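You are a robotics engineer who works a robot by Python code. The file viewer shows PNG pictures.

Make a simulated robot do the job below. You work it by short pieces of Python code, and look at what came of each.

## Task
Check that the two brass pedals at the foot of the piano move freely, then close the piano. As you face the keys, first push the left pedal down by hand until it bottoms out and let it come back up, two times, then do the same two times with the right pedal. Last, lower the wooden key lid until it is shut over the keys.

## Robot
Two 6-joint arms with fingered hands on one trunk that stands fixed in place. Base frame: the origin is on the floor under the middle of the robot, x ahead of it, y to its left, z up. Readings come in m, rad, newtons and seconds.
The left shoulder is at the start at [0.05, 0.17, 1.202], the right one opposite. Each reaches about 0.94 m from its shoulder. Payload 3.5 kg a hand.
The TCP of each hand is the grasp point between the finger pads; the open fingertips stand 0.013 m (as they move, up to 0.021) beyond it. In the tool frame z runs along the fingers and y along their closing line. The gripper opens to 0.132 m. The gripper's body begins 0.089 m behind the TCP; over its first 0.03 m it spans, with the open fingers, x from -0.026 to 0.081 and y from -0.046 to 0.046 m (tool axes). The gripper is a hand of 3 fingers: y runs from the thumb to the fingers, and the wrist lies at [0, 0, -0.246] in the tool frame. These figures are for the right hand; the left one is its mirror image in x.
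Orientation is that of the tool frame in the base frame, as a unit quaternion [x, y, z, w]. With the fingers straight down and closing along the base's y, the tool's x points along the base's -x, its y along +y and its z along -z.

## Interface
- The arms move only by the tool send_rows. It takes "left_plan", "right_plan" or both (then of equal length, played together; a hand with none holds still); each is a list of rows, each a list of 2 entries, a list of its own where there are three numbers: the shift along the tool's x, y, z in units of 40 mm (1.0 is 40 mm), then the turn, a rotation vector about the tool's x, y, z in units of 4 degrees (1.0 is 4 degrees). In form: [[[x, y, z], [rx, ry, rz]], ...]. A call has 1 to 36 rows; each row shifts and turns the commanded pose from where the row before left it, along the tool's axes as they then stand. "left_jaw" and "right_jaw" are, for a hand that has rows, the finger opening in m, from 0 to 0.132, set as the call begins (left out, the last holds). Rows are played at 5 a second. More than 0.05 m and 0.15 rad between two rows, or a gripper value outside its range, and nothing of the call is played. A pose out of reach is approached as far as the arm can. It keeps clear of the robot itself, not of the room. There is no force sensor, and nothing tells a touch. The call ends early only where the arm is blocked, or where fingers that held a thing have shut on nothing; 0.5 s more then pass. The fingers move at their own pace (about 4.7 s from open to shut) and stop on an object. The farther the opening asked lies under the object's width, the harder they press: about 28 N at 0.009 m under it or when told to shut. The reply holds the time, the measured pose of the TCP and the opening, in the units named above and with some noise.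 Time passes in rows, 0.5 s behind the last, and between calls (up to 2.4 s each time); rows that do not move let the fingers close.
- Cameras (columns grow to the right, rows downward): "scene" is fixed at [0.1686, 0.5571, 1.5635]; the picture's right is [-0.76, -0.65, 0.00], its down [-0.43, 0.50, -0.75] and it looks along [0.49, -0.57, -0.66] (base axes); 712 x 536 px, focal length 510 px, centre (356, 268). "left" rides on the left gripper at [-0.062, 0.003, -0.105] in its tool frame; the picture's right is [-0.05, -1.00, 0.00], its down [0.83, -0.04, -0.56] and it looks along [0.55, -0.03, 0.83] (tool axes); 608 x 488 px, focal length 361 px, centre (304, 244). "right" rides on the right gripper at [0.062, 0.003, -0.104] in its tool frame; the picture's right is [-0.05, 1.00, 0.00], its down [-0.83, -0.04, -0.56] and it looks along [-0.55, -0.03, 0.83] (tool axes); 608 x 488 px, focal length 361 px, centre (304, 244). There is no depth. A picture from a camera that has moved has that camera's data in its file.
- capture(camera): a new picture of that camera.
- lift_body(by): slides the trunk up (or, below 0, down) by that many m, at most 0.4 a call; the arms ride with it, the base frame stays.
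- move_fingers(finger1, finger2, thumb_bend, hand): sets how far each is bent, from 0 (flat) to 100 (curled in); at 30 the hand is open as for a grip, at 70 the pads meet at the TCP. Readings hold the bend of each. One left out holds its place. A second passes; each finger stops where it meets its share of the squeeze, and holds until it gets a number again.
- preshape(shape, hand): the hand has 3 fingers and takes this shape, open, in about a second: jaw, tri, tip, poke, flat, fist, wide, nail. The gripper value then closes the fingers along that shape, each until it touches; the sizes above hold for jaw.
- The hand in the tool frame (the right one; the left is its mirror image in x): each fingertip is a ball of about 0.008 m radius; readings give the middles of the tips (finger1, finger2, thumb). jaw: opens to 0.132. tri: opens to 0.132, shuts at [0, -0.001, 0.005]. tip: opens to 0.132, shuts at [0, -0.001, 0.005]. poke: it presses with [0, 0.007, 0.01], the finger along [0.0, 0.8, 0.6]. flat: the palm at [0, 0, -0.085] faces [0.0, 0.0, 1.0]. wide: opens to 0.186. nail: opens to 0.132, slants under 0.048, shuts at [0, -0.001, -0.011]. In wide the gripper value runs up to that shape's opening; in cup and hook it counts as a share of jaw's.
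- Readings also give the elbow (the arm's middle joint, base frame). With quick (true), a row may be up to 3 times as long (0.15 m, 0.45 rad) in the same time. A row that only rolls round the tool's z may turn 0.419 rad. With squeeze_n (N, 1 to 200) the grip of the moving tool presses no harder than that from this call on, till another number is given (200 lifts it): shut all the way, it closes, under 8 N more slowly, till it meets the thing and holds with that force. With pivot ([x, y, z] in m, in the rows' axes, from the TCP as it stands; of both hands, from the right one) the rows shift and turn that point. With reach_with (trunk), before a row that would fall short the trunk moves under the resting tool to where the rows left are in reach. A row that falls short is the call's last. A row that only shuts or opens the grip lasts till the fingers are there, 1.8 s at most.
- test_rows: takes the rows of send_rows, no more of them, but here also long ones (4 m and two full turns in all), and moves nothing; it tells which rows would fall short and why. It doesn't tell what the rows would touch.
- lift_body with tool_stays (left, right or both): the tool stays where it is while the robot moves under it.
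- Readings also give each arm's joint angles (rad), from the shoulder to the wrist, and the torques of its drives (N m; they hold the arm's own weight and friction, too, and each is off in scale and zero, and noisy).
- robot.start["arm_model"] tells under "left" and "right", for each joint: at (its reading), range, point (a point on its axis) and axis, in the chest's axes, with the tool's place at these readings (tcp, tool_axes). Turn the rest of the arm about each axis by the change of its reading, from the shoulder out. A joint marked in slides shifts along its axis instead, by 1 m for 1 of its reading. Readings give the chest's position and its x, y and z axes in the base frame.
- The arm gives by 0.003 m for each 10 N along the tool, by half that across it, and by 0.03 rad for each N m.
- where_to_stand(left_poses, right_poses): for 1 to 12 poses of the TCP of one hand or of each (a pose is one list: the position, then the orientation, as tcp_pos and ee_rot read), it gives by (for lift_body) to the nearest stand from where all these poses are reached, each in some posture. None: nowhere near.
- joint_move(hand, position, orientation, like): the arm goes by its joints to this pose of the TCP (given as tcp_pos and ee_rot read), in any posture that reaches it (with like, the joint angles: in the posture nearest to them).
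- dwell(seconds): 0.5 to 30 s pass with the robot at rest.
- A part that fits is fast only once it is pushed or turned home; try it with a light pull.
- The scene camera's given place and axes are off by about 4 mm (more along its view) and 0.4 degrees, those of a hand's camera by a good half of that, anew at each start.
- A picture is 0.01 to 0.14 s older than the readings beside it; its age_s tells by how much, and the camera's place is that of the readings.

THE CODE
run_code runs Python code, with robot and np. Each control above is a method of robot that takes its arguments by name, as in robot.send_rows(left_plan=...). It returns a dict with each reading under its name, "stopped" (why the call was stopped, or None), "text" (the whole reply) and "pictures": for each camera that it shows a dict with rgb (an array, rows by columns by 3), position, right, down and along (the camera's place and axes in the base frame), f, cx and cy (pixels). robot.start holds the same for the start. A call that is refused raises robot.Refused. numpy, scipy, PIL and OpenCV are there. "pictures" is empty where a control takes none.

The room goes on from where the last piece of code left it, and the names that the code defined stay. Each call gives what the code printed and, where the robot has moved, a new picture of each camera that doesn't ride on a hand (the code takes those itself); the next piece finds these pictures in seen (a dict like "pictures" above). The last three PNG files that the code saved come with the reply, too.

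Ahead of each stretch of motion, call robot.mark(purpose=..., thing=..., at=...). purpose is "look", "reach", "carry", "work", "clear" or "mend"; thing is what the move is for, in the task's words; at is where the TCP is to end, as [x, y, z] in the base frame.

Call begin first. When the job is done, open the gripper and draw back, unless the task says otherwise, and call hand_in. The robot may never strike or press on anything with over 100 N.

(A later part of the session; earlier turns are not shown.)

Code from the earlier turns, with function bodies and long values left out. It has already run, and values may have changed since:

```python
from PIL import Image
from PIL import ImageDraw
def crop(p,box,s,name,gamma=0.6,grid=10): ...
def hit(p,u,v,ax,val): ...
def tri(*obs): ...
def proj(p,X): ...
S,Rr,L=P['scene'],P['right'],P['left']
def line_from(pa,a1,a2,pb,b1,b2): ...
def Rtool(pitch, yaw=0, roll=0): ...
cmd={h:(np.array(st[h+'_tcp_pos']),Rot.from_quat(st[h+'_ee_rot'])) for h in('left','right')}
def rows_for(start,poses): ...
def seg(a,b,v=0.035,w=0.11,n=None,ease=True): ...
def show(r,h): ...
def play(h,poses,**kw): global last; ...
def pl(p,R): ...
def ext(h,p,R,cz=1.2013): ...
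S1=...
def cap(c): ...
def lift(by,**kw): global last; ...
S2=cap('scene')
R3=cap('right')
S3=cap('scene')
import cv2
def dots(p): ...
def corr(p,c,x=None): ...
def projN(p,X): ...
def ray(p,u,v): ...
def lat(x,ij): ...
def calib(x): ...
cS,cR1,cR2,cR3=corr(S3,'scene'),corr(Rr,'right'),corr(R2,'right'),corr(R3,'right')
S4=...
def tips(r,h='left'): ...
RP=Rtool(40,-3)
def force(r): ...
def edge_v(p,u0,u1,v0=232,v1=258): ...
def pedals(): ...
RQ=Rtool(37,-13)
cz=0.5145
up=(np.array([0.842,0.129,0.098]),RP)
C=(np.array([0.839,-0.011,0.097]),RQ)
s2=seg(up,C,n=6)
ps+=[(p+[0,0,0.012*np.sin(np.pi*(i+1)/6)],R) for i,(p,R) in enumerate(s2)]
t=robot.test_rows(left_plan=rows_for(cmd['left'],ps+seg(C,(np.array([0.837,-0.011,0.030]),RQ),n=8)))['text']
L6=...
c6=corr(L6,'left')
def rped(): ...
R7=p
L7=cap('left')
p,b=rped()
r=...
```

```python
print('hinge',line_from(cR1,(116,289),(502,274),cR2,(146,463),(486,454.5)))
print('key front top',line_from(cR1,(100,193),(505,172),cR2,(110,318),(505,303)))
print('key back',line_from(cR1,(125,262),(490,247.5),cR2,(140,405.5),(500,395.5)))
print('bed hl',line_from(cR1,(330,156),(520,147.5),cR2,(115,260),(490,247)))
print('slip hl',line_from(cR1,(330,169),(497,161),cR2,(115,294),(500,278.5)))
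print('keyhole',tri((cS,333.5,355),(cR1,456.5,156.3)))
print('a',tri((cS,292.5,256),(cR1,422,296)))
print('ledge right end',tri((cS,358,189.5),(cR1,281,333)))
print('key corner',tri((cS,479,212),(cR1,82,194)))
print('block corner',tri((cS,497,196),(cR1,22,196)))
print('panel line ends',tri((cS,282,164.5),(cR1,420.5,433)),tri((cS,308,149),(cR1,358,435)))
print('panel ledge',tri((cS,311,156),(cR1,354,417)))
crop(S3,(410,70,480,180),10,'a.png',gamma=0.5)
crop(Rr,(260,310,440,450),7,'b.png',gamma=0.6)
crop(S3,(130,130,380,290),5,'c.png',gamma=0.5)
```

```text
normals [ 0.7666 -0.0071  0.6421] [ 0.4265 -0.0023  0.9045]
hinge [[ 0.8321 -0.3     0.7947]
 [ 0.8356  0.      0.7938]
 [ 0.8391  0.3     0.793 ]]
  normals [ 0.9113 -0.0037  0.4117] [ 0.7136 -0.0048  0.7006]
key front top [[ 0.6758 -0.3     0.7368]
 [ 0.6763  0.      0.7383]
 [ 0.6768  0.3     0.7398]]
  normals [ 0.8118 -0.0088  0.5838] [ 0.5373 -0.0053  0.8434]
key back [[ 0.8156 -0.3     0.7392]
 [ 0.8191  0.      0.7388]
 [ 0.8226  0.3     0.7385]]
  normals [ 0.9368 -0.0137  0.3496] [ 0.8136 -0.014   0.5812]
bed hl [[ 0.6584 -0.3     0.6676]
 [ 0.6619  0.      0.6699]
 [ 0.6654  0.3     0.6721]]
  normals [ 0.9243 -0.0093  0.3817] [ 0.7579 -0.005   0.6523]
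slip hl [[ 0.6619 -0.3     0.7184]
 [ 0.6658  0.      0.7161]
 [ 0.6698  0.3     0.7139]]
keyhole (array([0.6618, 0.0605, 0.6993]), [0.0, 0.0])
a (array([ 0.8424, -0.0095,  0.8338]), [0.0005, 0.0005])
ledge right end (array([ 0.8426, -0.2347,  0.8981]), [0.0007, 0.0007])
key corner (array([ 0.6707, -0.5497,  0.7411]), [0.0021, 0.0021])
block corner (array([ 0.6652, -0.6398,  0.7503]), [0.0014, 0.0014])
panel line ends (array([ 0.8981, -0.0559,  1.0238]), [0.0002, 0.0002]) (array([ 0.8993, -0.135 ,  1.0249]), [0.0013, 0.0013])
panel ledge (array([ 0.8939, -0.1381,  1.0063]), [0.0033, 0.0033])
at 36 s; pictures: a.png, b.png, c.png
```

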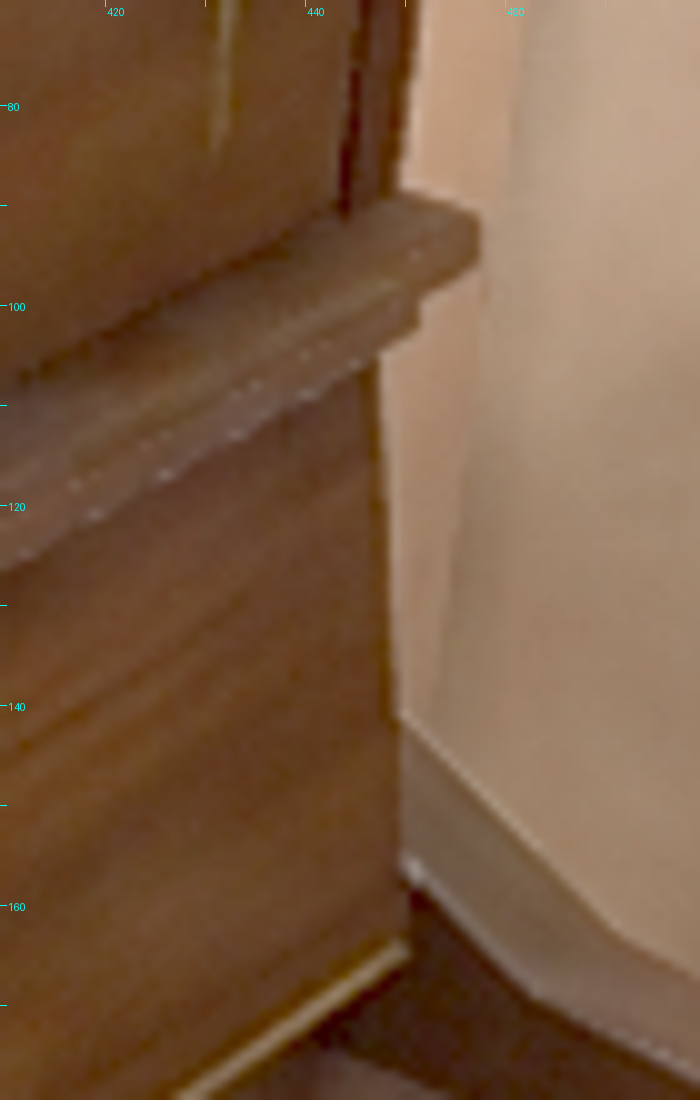

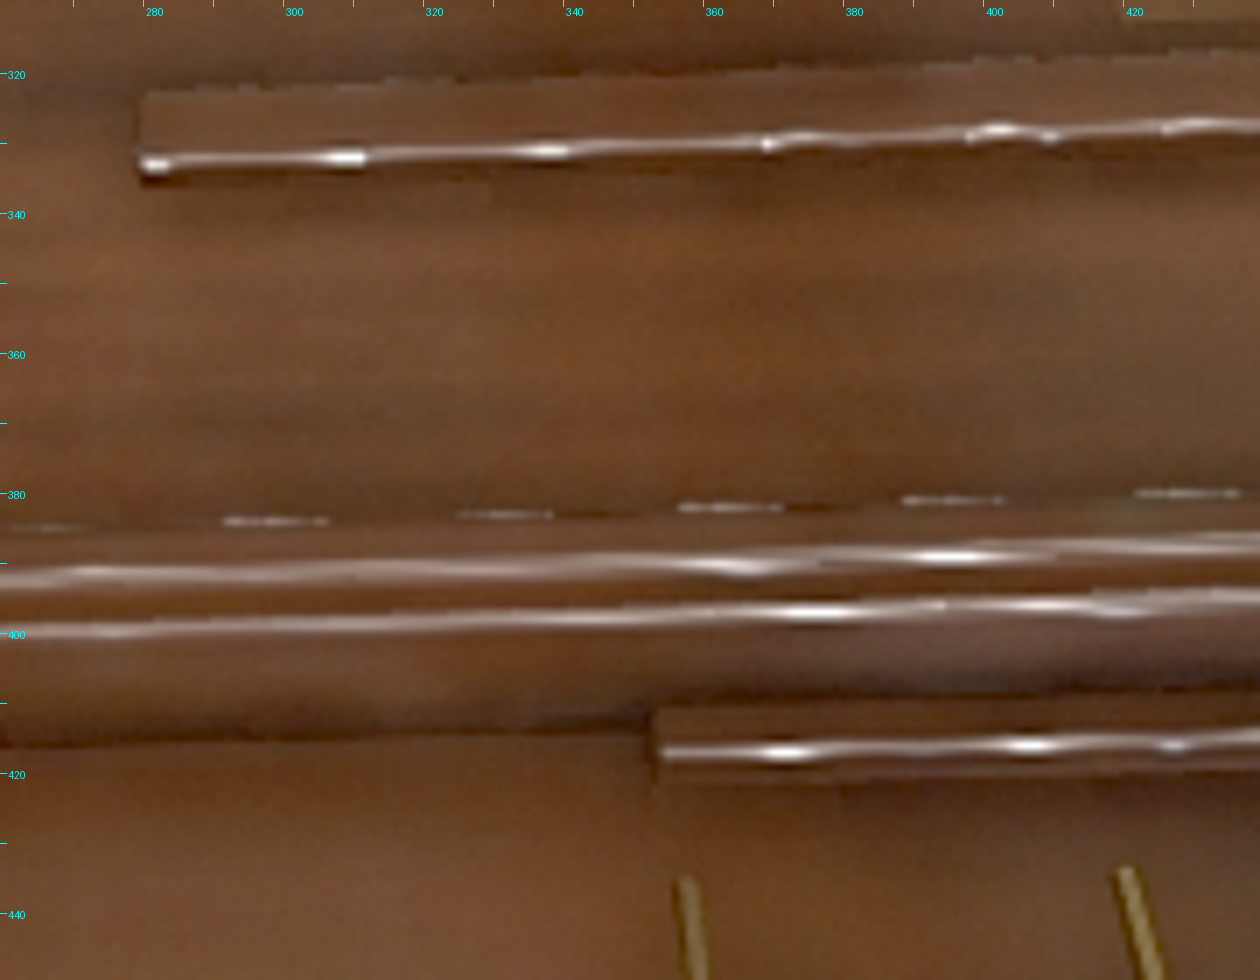

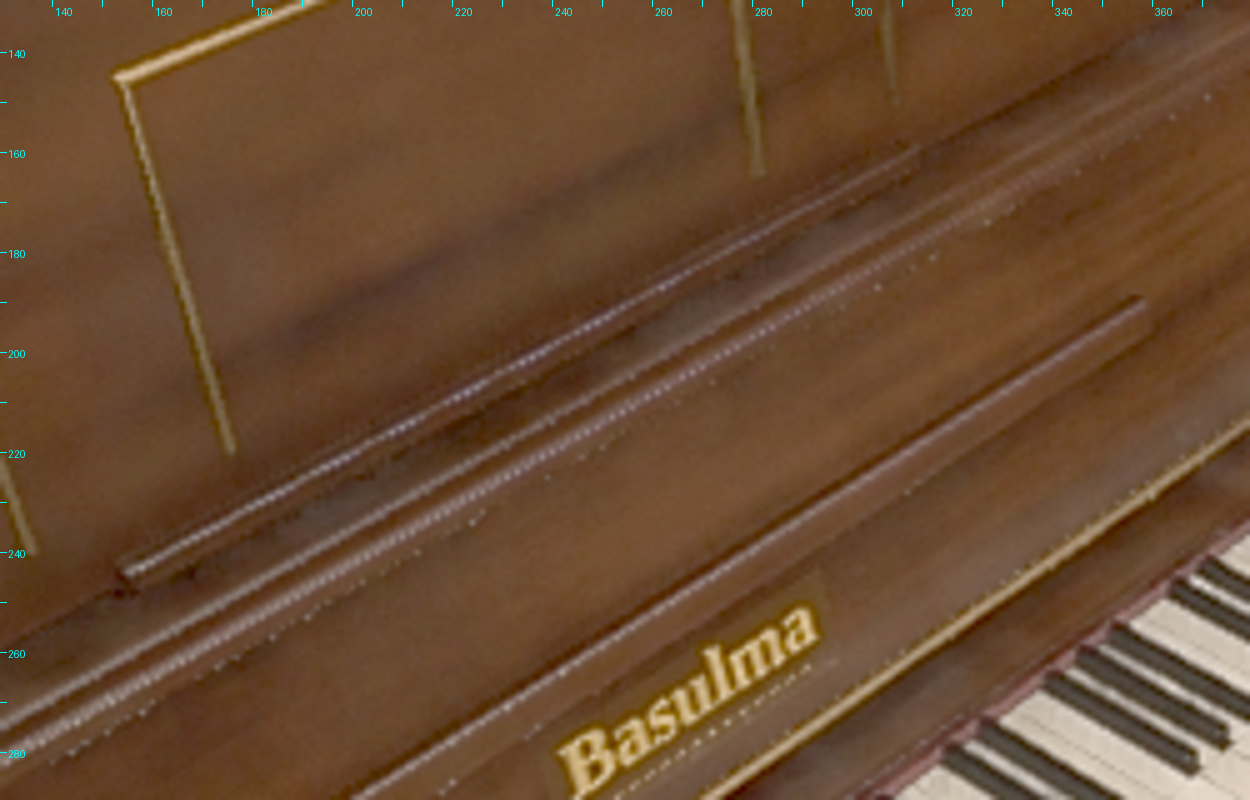

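```python
def un(X): return np.array([X[0]-0.0107*(X[1]-0.063),X[1],X[2]])
for ye in (-0.63,-0.64):
  print('yend',ye)
  for n,uv in [('hinge',(450,164)),('plate',(449,141)),('plate top',(447,105)),('lip front top',(457.3,91)),('lip front bottom',(457.3,95.5)),('lip back',(449.3,88.2)),('block top front',(497,196)),('block bottom',(495,214))]:
    print('  ',n,un(hit(cS,*uv,1,ye)))
for n,uv in [('lip2 bottom',(451.3,102)),('lip2 top',(451,98)),('slip end top',(483,220)),('slip end bot',(482,230))]: print(n,un(hit(cS,*uv,1,-0.55)))
print('rail R',un(tri((cS,313,159.5),(cR1,354,417))[0]),tri((cS,313,159.5),(cR1,354,417))[1])
print('rail R low',un(tri((cS,313.5,163),(cR1,353.3,410.5))[0]))
for uv in [(154.5,244),(152.5,242),(155.5,247.5)]: print('rail L',un(hit(cS,*uv,1,0.263)))
for uv in [(354,417),(353.3,410.5),(353.3,421.5)]: print('rail R',un(hit(cR1,*uv,0,0.885)))
for uv in [(137.5,329),(139,336)]: print('ledge L',un(hit(cS,*uv,1,0.363)))
for v in (383,391,398,414.5):
    print(v,[un(hit(cR1,330,v,0,x)) for x in (0.83,0.86,0.89)])
print('panel corners',un(hit(cS,176,220,1,0.183)),un(hit(cS,153,145,1,0.183)))
```

```text
yend -0.63
   hinge [ 0.83   -0.63    0.7997]
   plate [ 0.8429 -0.63    0.8695]
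   plate top [ 0.8631 -0.63    0.9712]
   lip front top [ 0.8368 -0.63    1.0174]
   lip front bottom [ 0.8351 -0.63    1.0055]
   lip back [ 0.8621 -0.63    1.0185]
   block top front [ 0.6672 -0.63    0.7569]
   block bottom [ 0.6618 -0.63    0.6969]
yend -0.64
   hinge [ 0.8356 -0.64    0.7933]
   plate [ 0.8486 -0.64    0.8636]
   plate top [ 0.869  -0.64    0.9662]
   lip front top [ 0.8425 -0.64    1.0128]
   lip front bottom [ 0.8407 -0.64    1.0008]
   lip back [ 0.868  -0.64    1.0139]
   block top front [ 0.6714 -0.64    0.7501]
   block bottom [ 0.666  -0.64    0.6896]
lip2 bottom [ 0.8045 -0.55    1.0222]
lip2 top [ 0.8068 -0.55    1.0321]
slip end top [ 0.659  -0.55    0.7209]
slip end bot [ 0.6562 -0.55    0.6873]
rail R [ 0.8916 -0.1377  1.0041] [0.0009, 0.0009]
rail R low [ 0.8907 -0.1377  0.9957]
rail L [0.877  0.263  1.0167]
rail L [0.8823 0.263  1.0184]
rail L [0.8778 0.263  1.0085]
rail R [ 0.8872 -0.1383  1.0078]
rail R [ 0.8872 -0.1382  0.9989]
rail R [ 0.8872 -0.1398  1.0137]
ledge L [0.8125 0.363  0.93  ]
ledge L [0.82   0.363  0.9069]
383 [array([ 0.8325, -0.1674,  0.995 ]), array([ 0.8625, -0.1667,  0.9742]), array([ 0.8925, -0.1661,  0.9533])]
391 [array([ 0.8325, -0.168 ,  1.006 ]), array([ 0.8625, -0.1674,  0.986 ]), array([ 0.8925, -0.1668,  0.9659])]
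398 [array([ 0.8325, -0.1686,  1.0153]), array([ 0.8625, -0.168 ,  0.996 ]), array([ 0.8925, -0.1675,  0.9766])]
414.5 [array([ 0.8325, -0.1698,  1.0359]), array([ 0.8625, -0.1694,  1.0181]), array([ 0.8925, -0.1689,  1.0004])]
panel corners [0.9396 0.183  0.9941] [0.9432 0.183  1.1495]
at 36 s; pictures: none, as the robot has not moved
```

```python
print(Rtool(70,0,90).as_matrix())
up=(np.array([0.837,-0.009,0.098]),RQ);E=(np.array([0.55,0.17,0.15]),Rtool(70,0,90))
print(ext('left',*E,cz))
ps=seg(cmd['left'],up,n=6)+seg(up,E,n=16)
t=robot.test_rows(left_plan=rows_for(cmd['left'],ps))['text'];print(t)
if t.startswith('every'):
    robot.mark(purpose='clear',thing='right pedal',at=list(E[0]))
    r=play('left',ps); print(r['left_fingertips'])
    p,a,b=pedals(); crop(p,(380,200,520,320),5,'c.png',gamma=0.7)
    L10=cap('left');crop(L10,(0,0,608,488),1,'a.png',gamma=0.7,grid=20)
```

```text
[[-0.      0.9397  0.342 ]
 [ 1.      0.      0.    ]
 [-0.      0.342  -0.9397]]
(np.float64(0.0173), np.float64(-17.8), np.float64(0.0), np.float64(52.2))
every row is in reach
left fingertips at the last pose, as now bent (base frame): [[0.555, 0.158, 0.146], [0.55, 0.182, 0.149], [0.545, 0.17, 0.143]]
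t 40.4 stop None pos [0.5508, 0.1709, 0.1495] err [ 0.0008  0.0009 -0.0005] rerr [ 0.13 -0.2   0.19] 
   q [0.002, 1.26, 0.0, 0.016, -0.002, -0.908, 0.0] tau [0.05, 10.28, 0.36, -7.09, 0.05, 0.26, 0.02] bend [72.0, 72.0, 70.0] w 0.0002 chest [0.0003, 0.0002, 0.5147]
[[-0.0121, 0.0032, 0.005], [0.0119, 0.0023, 0.0044], [-0.0004, -0.0077, 0.0035]]
  pedal edges 247.99 250.8 -2.81
at 40 s; pictures: scene, c.png, a.png
```

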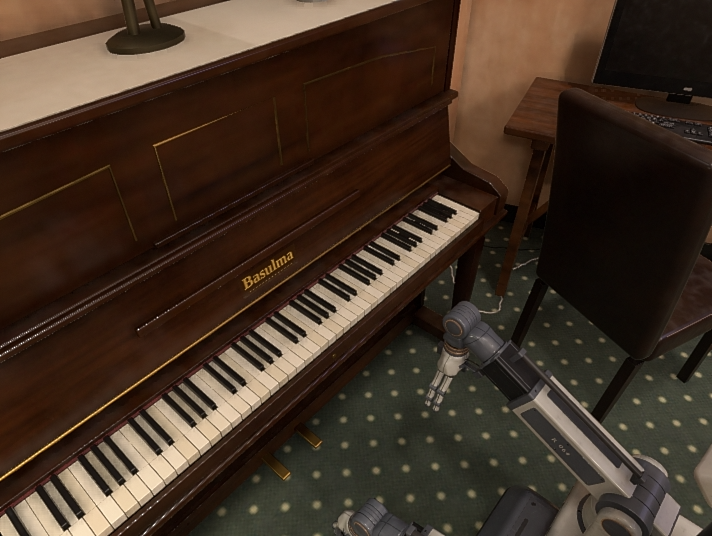

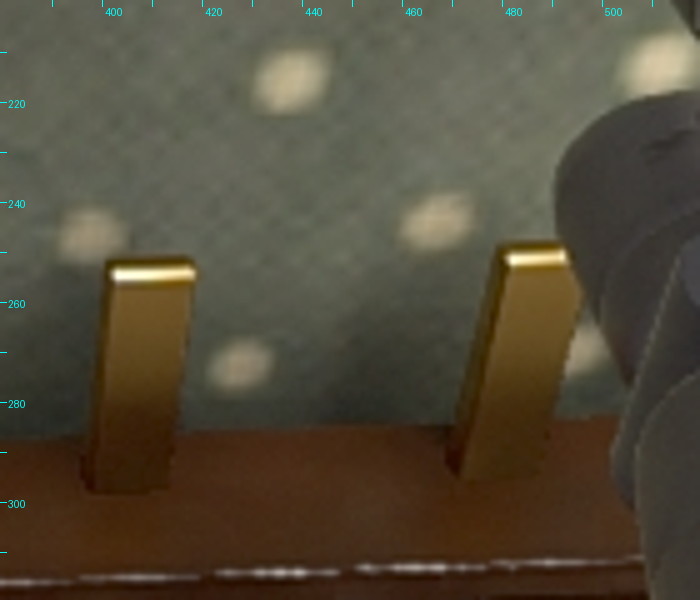

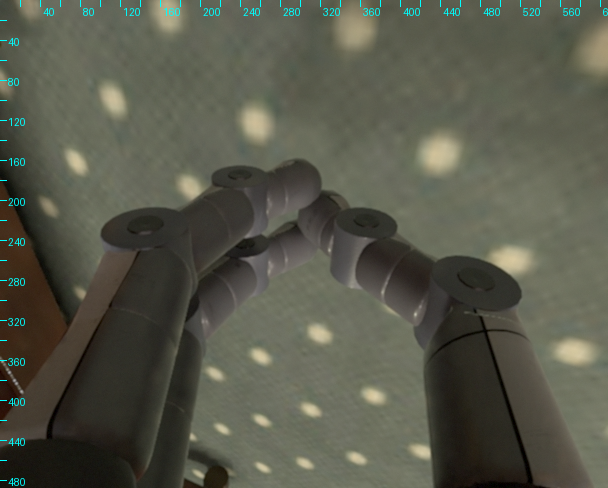

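```python
robot.mark(purpose='reach',thing='key lid',at=[0.87,0.17,1.01])
r=lift(0.27); R11=cap('right');L11=cap('left')
r=lift(0.39); R12=cap('right');L12=cap('left')
crop(R11,(0,0,608,488),2,'a.png',gamma=0.6,grid=20)
crop(R12,(0,0,608,488),2,'b.png',gamma=0.6,grid=20)
crop(L12,(0,0,608,488),2,'c.png',gamma=0.6,grid=20)
```

```text
t 44.3 stop None pos [0.5509, 0.1702, 0.4199] err [0.0009 0.0002 0.0018] rerr [ 0.04 -0.11  0.25] 
   q [0.0, 1.265, 0.0, 0.016, -0.002, -0.913, 0.003] tau [0.12, 10.12, 0.39, -7.2, 0.06, 0.25, -0.04] bend [72.0, 72.0, 70.0] w 0.0002 chest [0.0011, 0.0009, 0.7828]
t 44.3 stop None pos [0.5006, -0.1796, 0.7503] err [-0.0011 -0.0014  0.003 ] rerr [0.11 0.11 0.  ] 
   q [0.021, 2.014, 0.0, 0.079, 0.0, -2.014, -1.592] tau [0.75, 10.28, -0.17, 7.52, -0.06, 0.01, 0.01] bend [30.0, 30.0, 30.0] w 0.1319 chest [0.0011, 0.0009, 0.7828]
[-0.27, 0.44]
t 49.7 stop None pos [0.5501, 0.1704, 0.8088] err [0.0001 0.0004 0.0018] rerr [ 0.04 -0.11  0.25] 
   q [0.002, 1.267, 0.0, 0.014, -0.002, -0.915, 0.002] tau [0.11, 10.23, 0.38, -7.05, 0.06, 0.26, -0.03] bend [72.0, 72.0, 70.0] w 0.0002 chest [-0.0006, 0.0005, 1.1717]
t 49.7 stop None pos [0.5007, -0.1796, 1.1386] err [-0.001  -0.0014  0.0024] rerr [0.11 0.11 0.  ] 
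   q [0.023, 2.014, 0.0, 0.079, 0.0, -2.014, -1.592] tau [-0.42, 10.66, -0.13, 7.33, -0.09, 0.07, 0.06] bend [30.0, 30.0, 30.0] w 0.1319 chest [-0.0006, 0.0005, 1.1717]
[-0.66, 0.05]
at 50 s; pictures: scene, a.png, b.png, c.png
```

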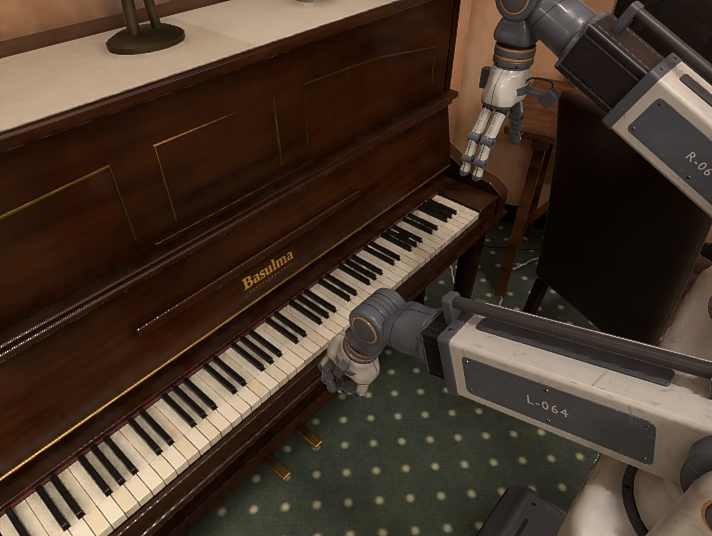

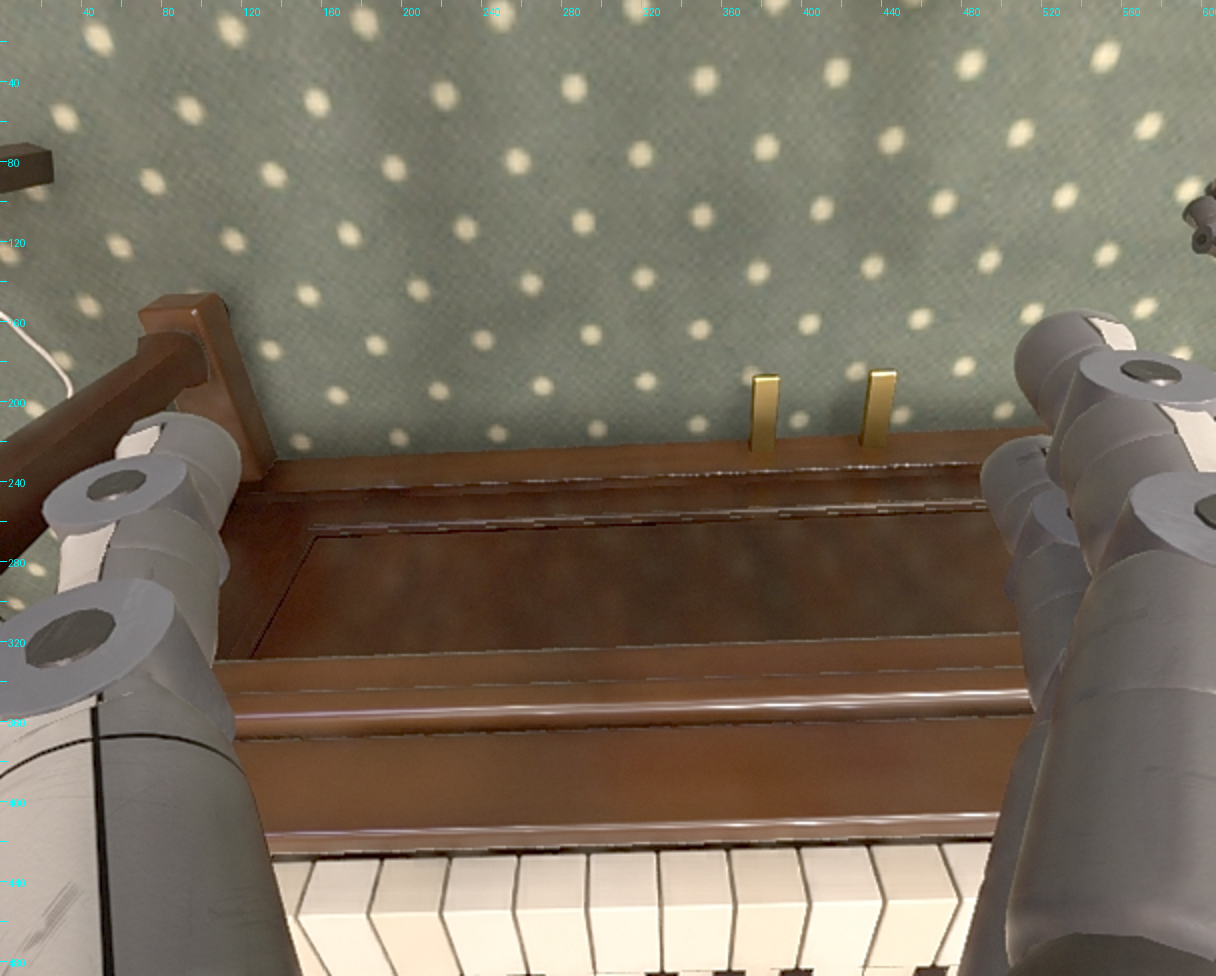

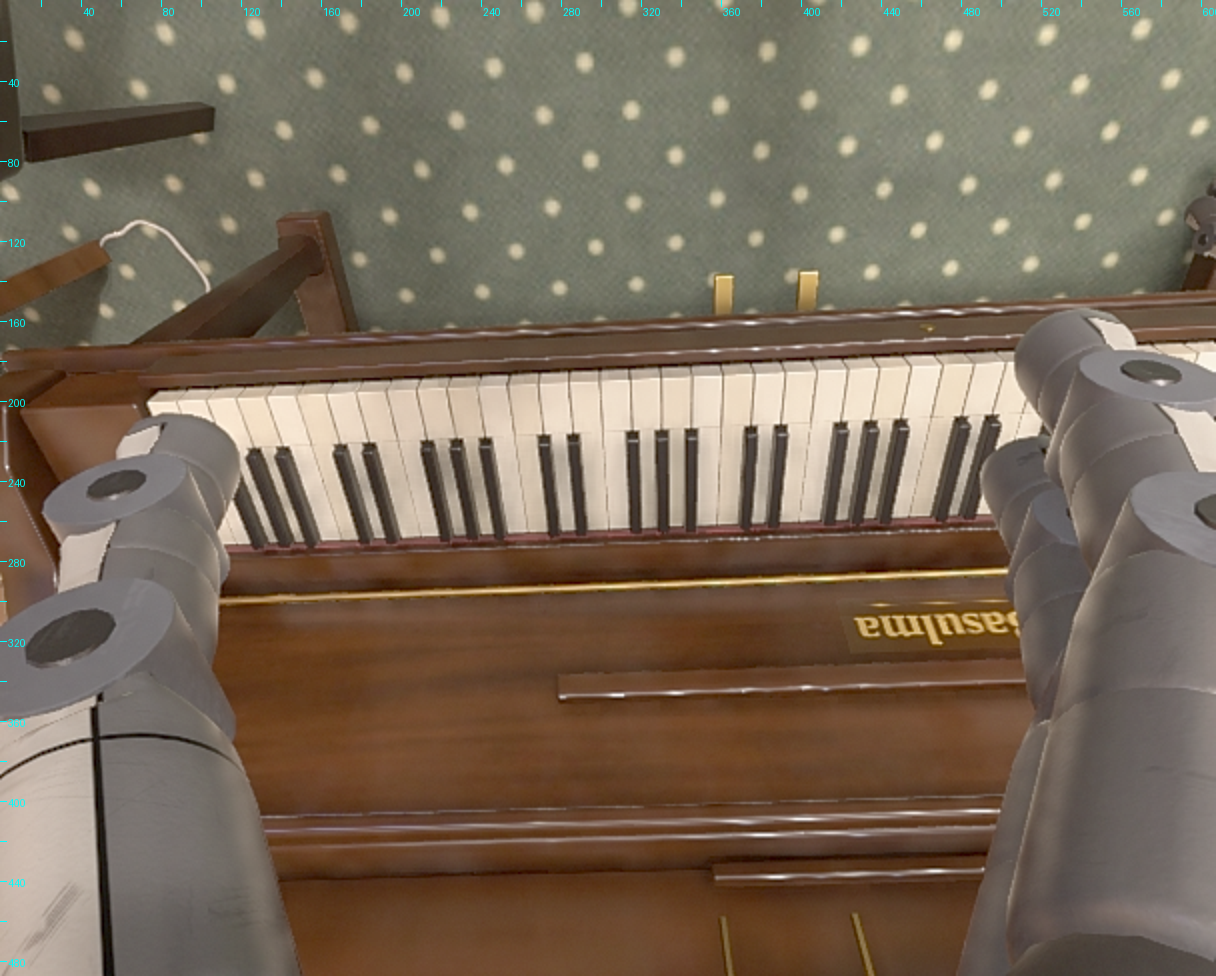

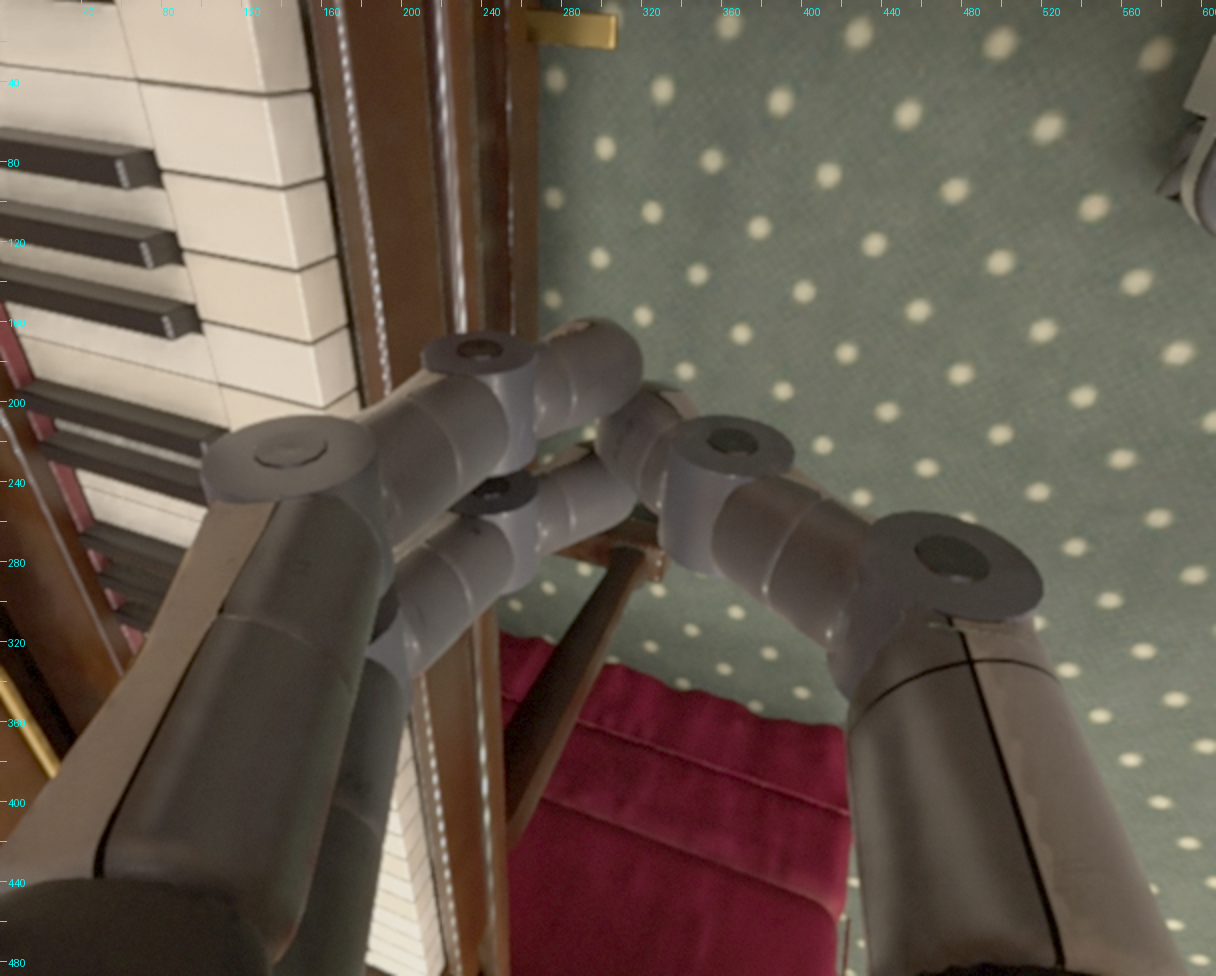

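```python
F=(np.array([0.775,0.17,1.0]),Rtool(27,0,90))
ps=seg(cmd['left'],F,n=12)
t=robot.test_rows(left_plan=rows_for(cmd['left'],ps))['text'];print(t)
if t.startswith('every'):
    robot.mark(purpose='reach',thing='key lid',at=[0.87,0.17,1.01])
    r=play('left',ps,left_jaw=0.07); print(r['left_fingertips'])
    L13=cap('left');R13=cap('right');S13=cap('scene')
    crop(L13,(0,0,608,488),2,'a.png',gamma=0.55,grid=20)
```

```text
every row is in reach
left fingertips at the last pose, as now bent (base frame): [[0.78, 0.158, 1.004], [0.779, 0.182, 1.003], [0.775, 0.17, 0.995]]
t 53.1 stop None pos [0.7737, 0.1694, 1.0036] err [-0.0013 -0.0006  0.0036] rerr [ 0.33 -0.04 -0.08] 
   q [0.0, 1.461, 0.0, 0.087, 0.0, -0.36, -0.005] tau [0.2, 11.98, 0.4, -2.21, 0.06, 0.93, -0.03] bend [49.0, 49.0, 49.0] w 0.0697 chest [-0.0004, 0.0005, 1.1717]
[[-0.0123, 0.0424, 0.0064], [0.0117, 0.0438, 0.0053], [-0.0002, -0.0441, 0.0045]]
at 53 s; pictures: scene, a.png
```

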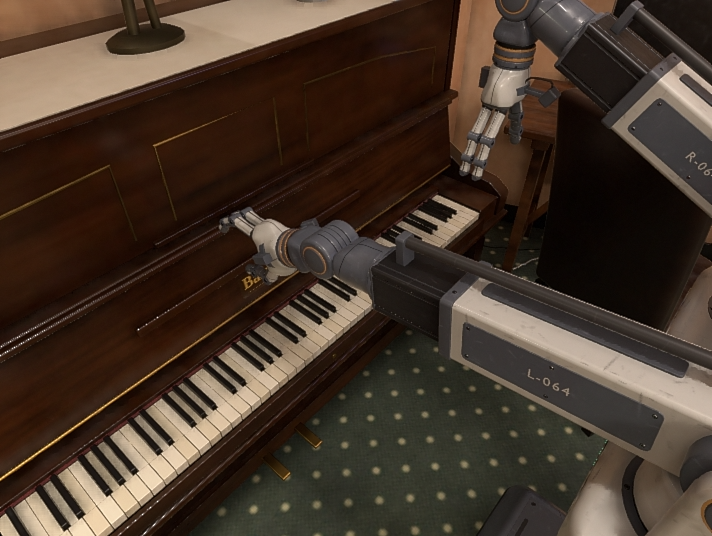

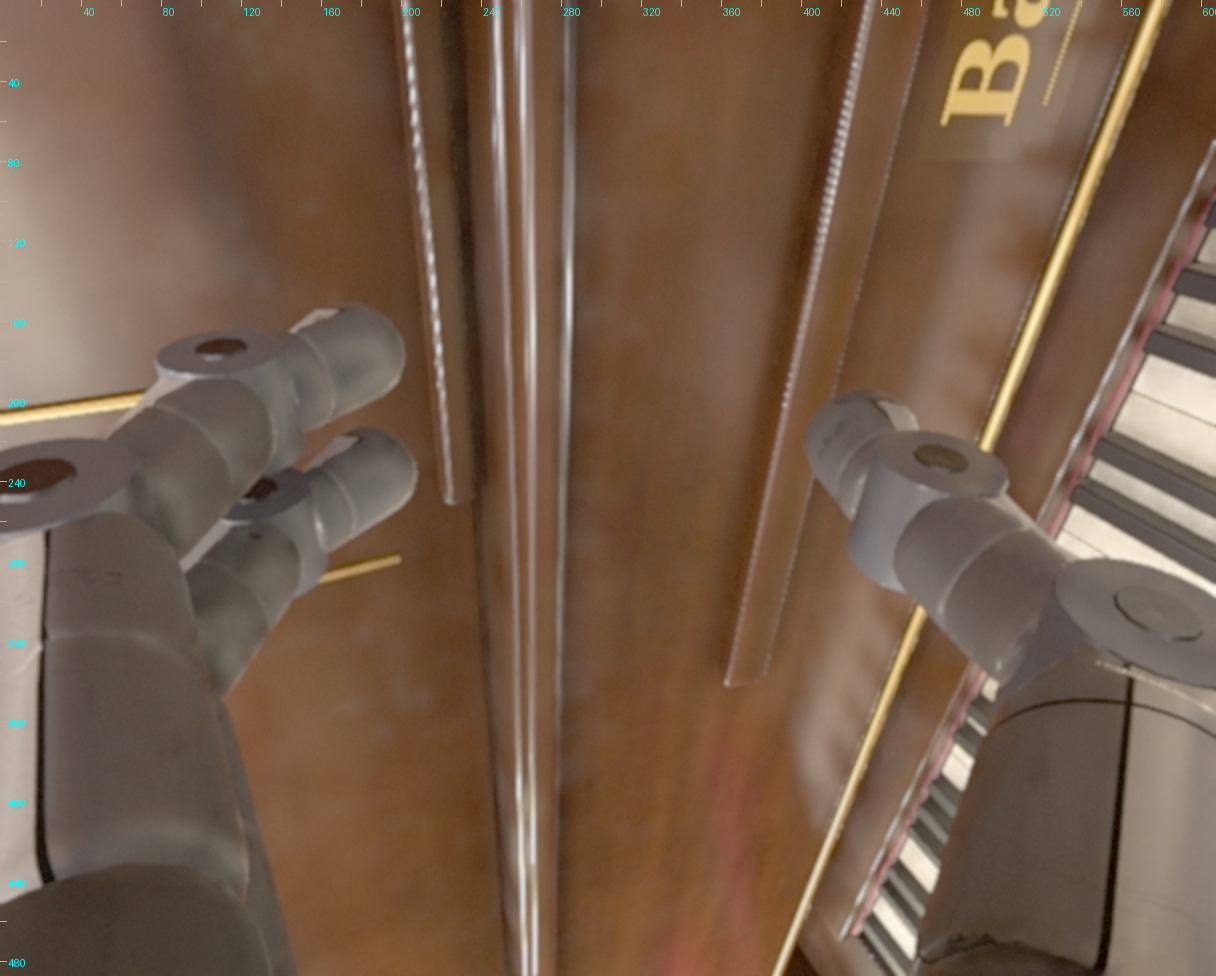

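```python
YAW=-0.0107
ex=np.array([np.cos(YAW),np.sin(YAW),0]);ey=np.array([-np.sin(YAW),np.cos(YAW),0]);ez=np.array([0,0,1.])
def rect(p,a0,a1,t0,t1,H=900,W=380,gamma=0.55):
    a=np.radians(np.linspace(a0,a1,H))[:,None,None];t=np.tan(np.radians(np.linspace(t0,t1,W)))[None,:,None]
    d=np.cos(a)*ex-np.sin(a)*ez+t*ey
    uv=projN(p,p['position']+d.reshape(-1,3)).reshape(H,W,2).astype(np.float32)
    im=cv2.remap(p['rgb'],uv[...,0],uv[...,1],cv2.INTER_CUBIC);im=(255*(im/255.)**gamma).astype(np.uint8)
    I=Image.fromarray(im);dr=ImageDraw.Draw(I);step=1 if abs(a1-a0)<35 else 2
    for k in range(int(np.ceil(a0)),int(a1)+1,step):
        y=(k-a0)/(a1-a0)*(H-1);dr.line([0,y,10,y],fill=(0,255,255));dr.text((12,y-5),str(k),fill=(0,255,255))
    return np.array(I)
c13=corr(L13,'left');cR12=corr(R12,'right')
for n,p in (('L13',c13),('R1',cR1),('R12',cR12),('S',cS)): print(n,un(p['position']))
Image.fromarray(np.hstack([rect(c13,6,26,66,2),rect(cR1,27,37,25,-20),rect(cS,35,42,0,-58,W=600)])).save('a.png')
print('rail L',un(tri((cS,154.5,244),(c13,224,250))[0]),tri((cS,154.5,244),(c13,224,250))[1])
print('ledge L',un(tri((cS,137.5,329),(c13,363.5,342))[0]),un(tri((cS,139,336),(c13,382,340))[0]))
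print('gold end',un(tri((cS,135,240),(c13,200,279))[0]),tri((cS,135,240),(c13,200,279))[1])
print('B',un(tri((cS,241,283),(c13,472,62))[0]),un(tri((cS,244.5,290),(c13,504,62))[0]))
print('hinge',[un(x) for x in line_from(c13,(580,2),(389,486),cR2,(146,463),(486,454.5))])
crop(L13,(180,150,320,330),6,'b.png',gamma=0.55)
```

```text
L13 [0.6822 0.1081 1.0534]
R1 [ 0.4381 -0.1761  1.2696]
R12 [ 0.4381 -0.1764  1.2401]
S [0.1635 0.5574 1.5636]
rail L [0.8935 0.2564 1.0029] [0.001, 0.001]
ledge L [0.8439 0.3536 0.8993] [0.8417 0.3561 0.8825]
gold end [0.9023 0.2829 1.022 ] [0.002, 0.002]
B [0.8463 0.1326 0.8533] [0.839  0.132  0.8363]
  normals [ 0.8621 -0.0106  0.5066] [ 0.4265 -0.0023  0.9045]
hinge [array([ 0.8326, -0.3   ,  0.7963]), array([0.8339, 0.    , 0.795 ]), array([0.8352, 0.3   , 0.7936])]
at 53 s; pictures: a.png, b.png
```

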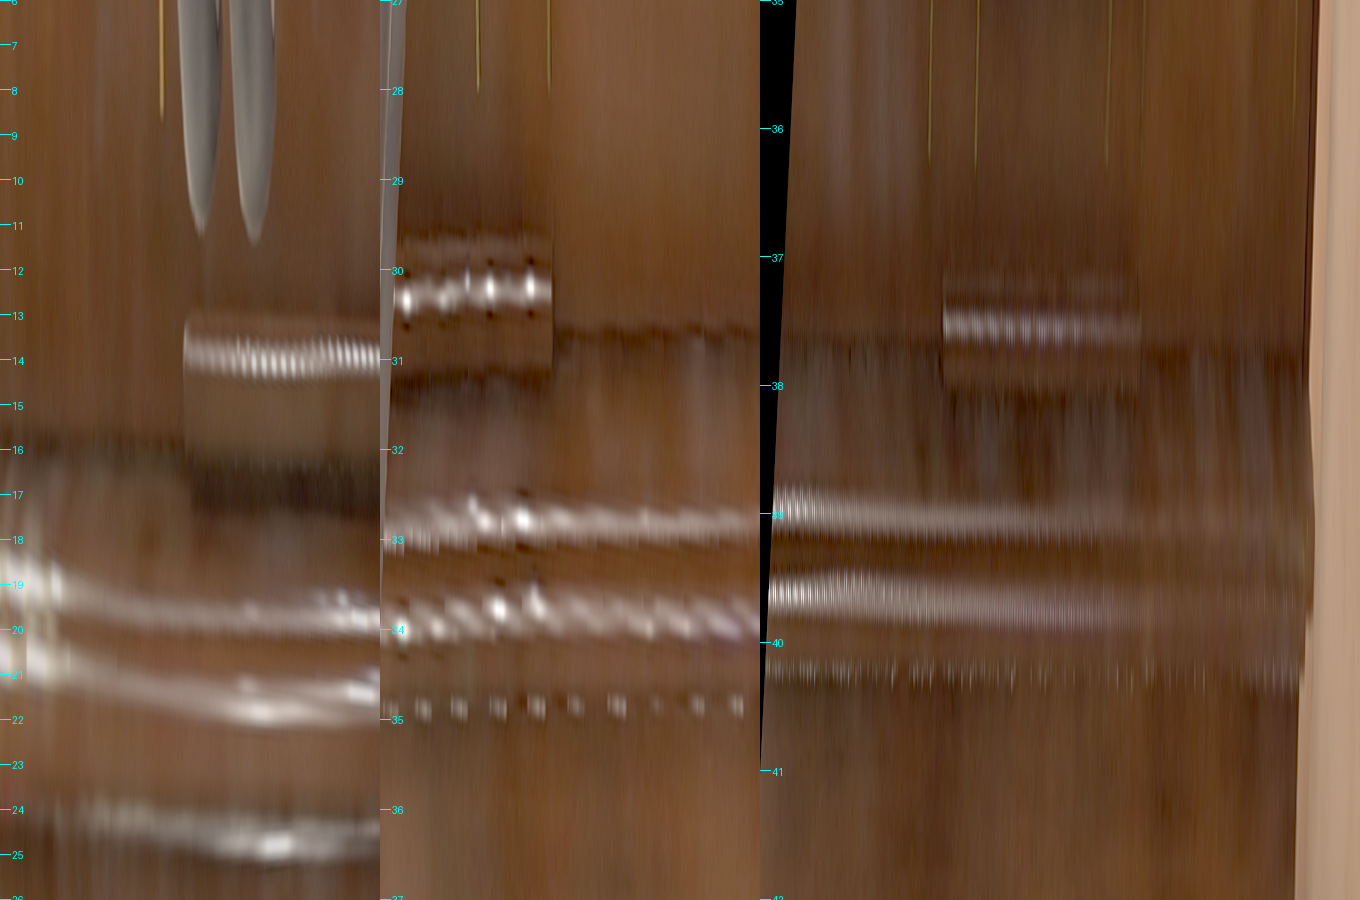

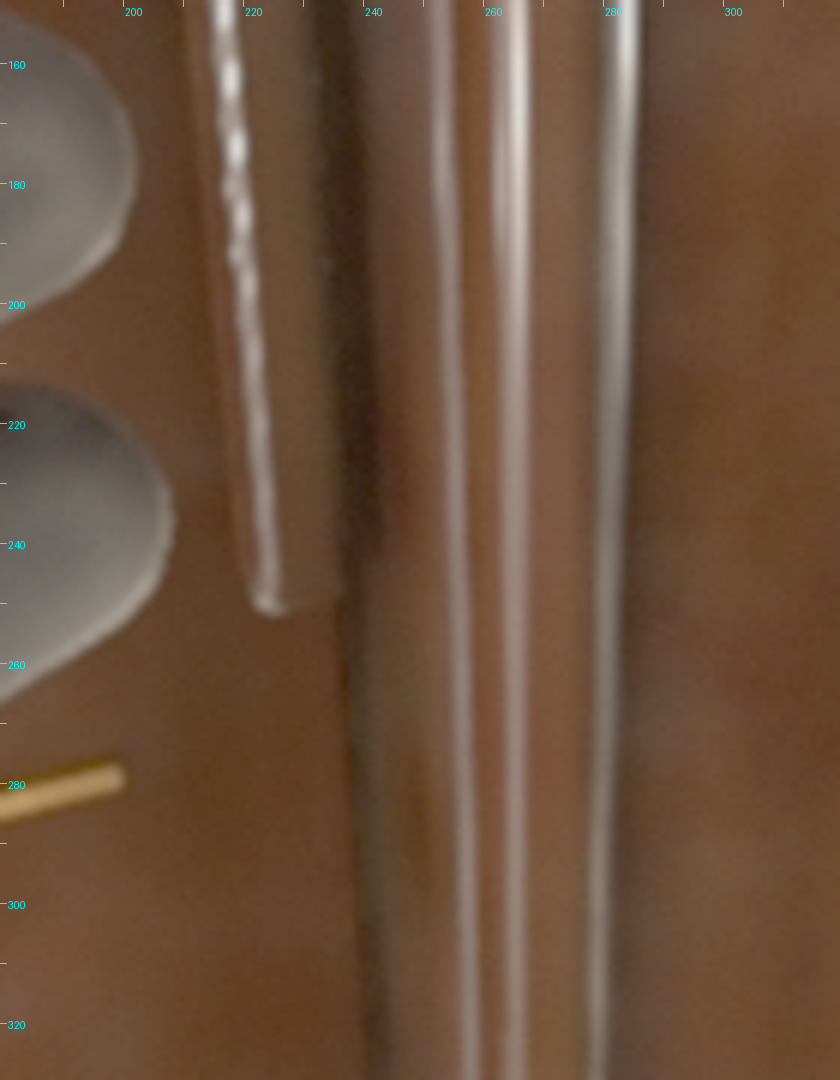

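```python
def x2(obs):
    A=[];b=[]
    for p,a,w in obs:
        o=un(p['position'])[[0,2]];a=np.radians(a);n=np.array([np.sin(a),np.cos(a)]);A.append(n*w);b.append(n@o*w)
    A=np.array(A);b=np.array(b);x=np.linalg.lstsq(A,b,rcond=None)[0];return x,A@x-b
H=np.array([0.835,0.7945])
for n,a,b,c in [('rail back',13,29.6,37.12),('rail hl',14,30.25,37.55),('rail bot',16.2,31.15,38.0),('junction',15.7,30.7,37.65),('hl2',19.7,32.8,39.03),('hl1',21.7,33.85,39.7),('bottom',24.5,34.85,40.25)]:
    x,e=x2([(c13,a,1),(cR1,b,1),(cS,c,0.6)]);print(n,x,e,'r',np.linalg.norm(x-H).round(4),'ang',np.degrees(np.arctan2(*(x-H))).round(1))
for ye in (-0.64,-0.66,-0.68,-0.70):
    print(ye,[un(hit(cS,*uv,1,ye))[[0,2]] for uv in [(449.3,88.2),(457.3,91),(457.3,95.5),(451,98),(451.3,102),(447,105)]])
crop((S3['rgb'].astype(float)+S2['rgb']+S1['rgb']+S4['rgb']+S['rgb']+S13['rgb'])/6,(420,78,470,122),20,'a.png',gamma=0.6,grid=5)
```

```text
rail back [0.9088 1.0013] [ 0.0002 -0.0008  0.0009] r 0.2196 ang 19.6
rail hl [0.8999 0.9993] [ 0.0002 -0.0008  0.0009] r 0.2149 ang 17.6
rail bot [0.8983 0.9908] [ 0.0002 -0.0005  0.0006] r 0.2062 ang 17.9
junction [0.9082 0.99  ] [ 0.0001 -0.0004  0.0005] r 0.2087 ang 20.5
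hl2 [0.8838 0.9815] [ 0.0002 -0.0007  0.0009] r 0.1932 ang 14.6
hl1 [0.87   0.9789] [ 0.0003 -0.0008  0.0009] r 0.1877 ang 10.8
bottom [0.8685 0.9688] [ 0.0003 -0.0009  0.001 ] r 0.1775 ang 10.9
-0.64 [array([0.868 , 1.0139]), array([0.8425, 1.0128]), array([0.8407, 1.0008]), array([0.8591, 0.9889]), array([0.8567, 0.9782]), array([0.869 , 0.9662])]
-0.66 [array([0.8797, 1.0047]), array([0.8538, 1.0036]), array([0.8521, 0.9914]), array([0.8707, 0.9793]), array([0.8682, 0.9684]), array([0.8808, 0.9562])]
-0.68 [array([0.8915, 0.9955]), array([0.8652, 0.9944]), array([0.8634, 0.982 ]), array([0.8823, 0.9697]), array([0.8798, 0.9587]), array([0.8926, 0.9462])]
-0.7 [array([0.9033, 0.9864]), array([0.8765, 0.9852]), array([0.8747, 0.9726]), array([0.8939, 0.9601]), array([0.8914, 0.9489]), array([0.9043, 0.9362])]
at 53 s; pictures: a.png
```

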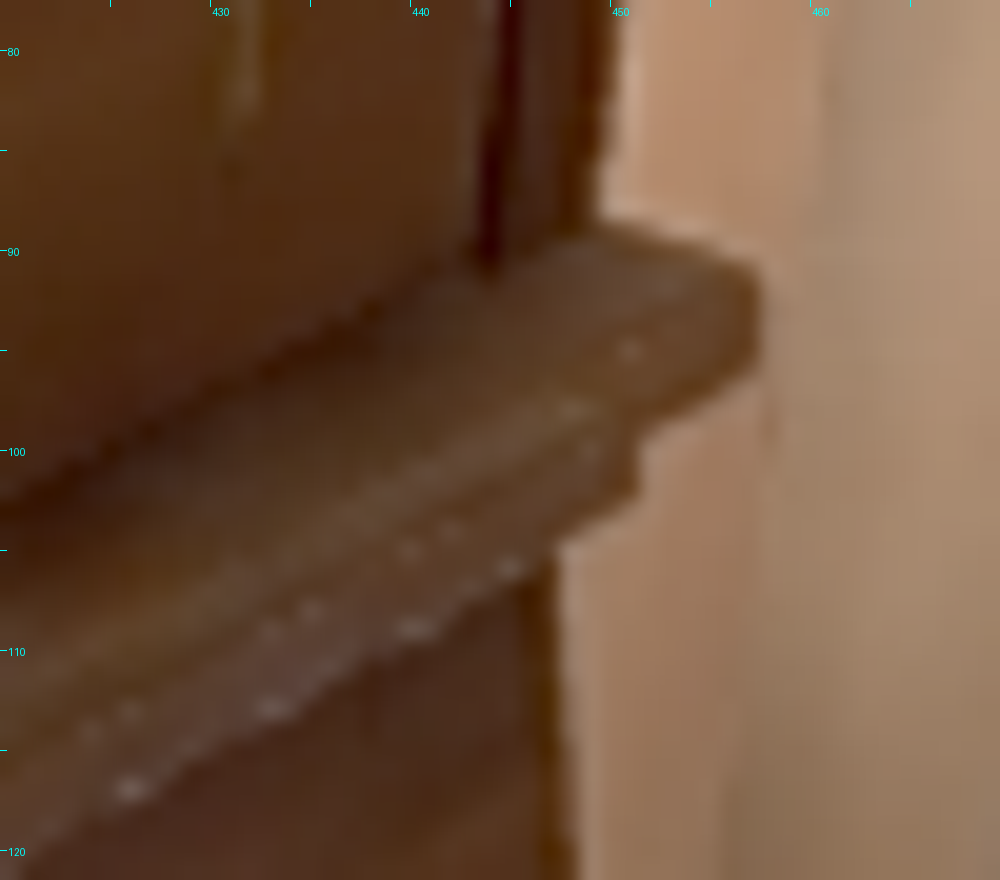

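```python
G=(np.array([0.832,0.17,1.014]),Rtool(55,0,90))
ps=seg(cmd['left'],G,n=8)
t=robot.test_rows(left_plan=rows_for(cmd['left'],ps))['text'];print(t)
if t.startswith('every'):
    robot.mark(purpose='reach',thing='key lid',at=[0.85,0.17,0.99])
    r=play('left',ps,left_jaw=0.018); print(r['left_fingertips'],tips(r))
    L14=cap('left');R14=cap('right');S14=cap('scene');c14=corr(L14,'left');print(un(c14['position']))
    crop(L14,(0,0,608,488),2,'a.png',gamma=0.55,grid=20)
    Image.fromarray(rect(c14,28,66,60,2,W=700)).save('b.png')
```

```text
every row is in reach
left fingertips at the last pose, as now bent (base frame): [[0.87, 0.158, 1.037], [0.87, 0.182, 1.038], [0.798, 0.17, 0.989]]
t 55.3 stop None pos [0.8293, 0.1693, 1.0163] err [-0.0027 -0.0007  0.0023] rerr [ 0.05 -0.23 -0.15] 
   q [0.0, 1.646, 0.0, 0.22, 0.0, -1.033, -0.005] tau [0.2, 15.36, 0.41, 1.57, 0.09, 0.59, -0.02] bend [65.0, 65.0, 64.0] w 0.0184 chest [-0.0003, 0.0005, 1.1717]
[[-0.0118, 0.0158, 0.004], [0.0121, 0.0171, 0.0047], [0.0002, -0.0179, 0.0041]] [[0.8445 0.1575 1.0221]
 [0.846  0.1813 1.0223]
 [0.817  0.1695 1.0026]]
[0.7728 0.1079 1.1038]
at 55 s; pictures: scene, a.png, b.png
```

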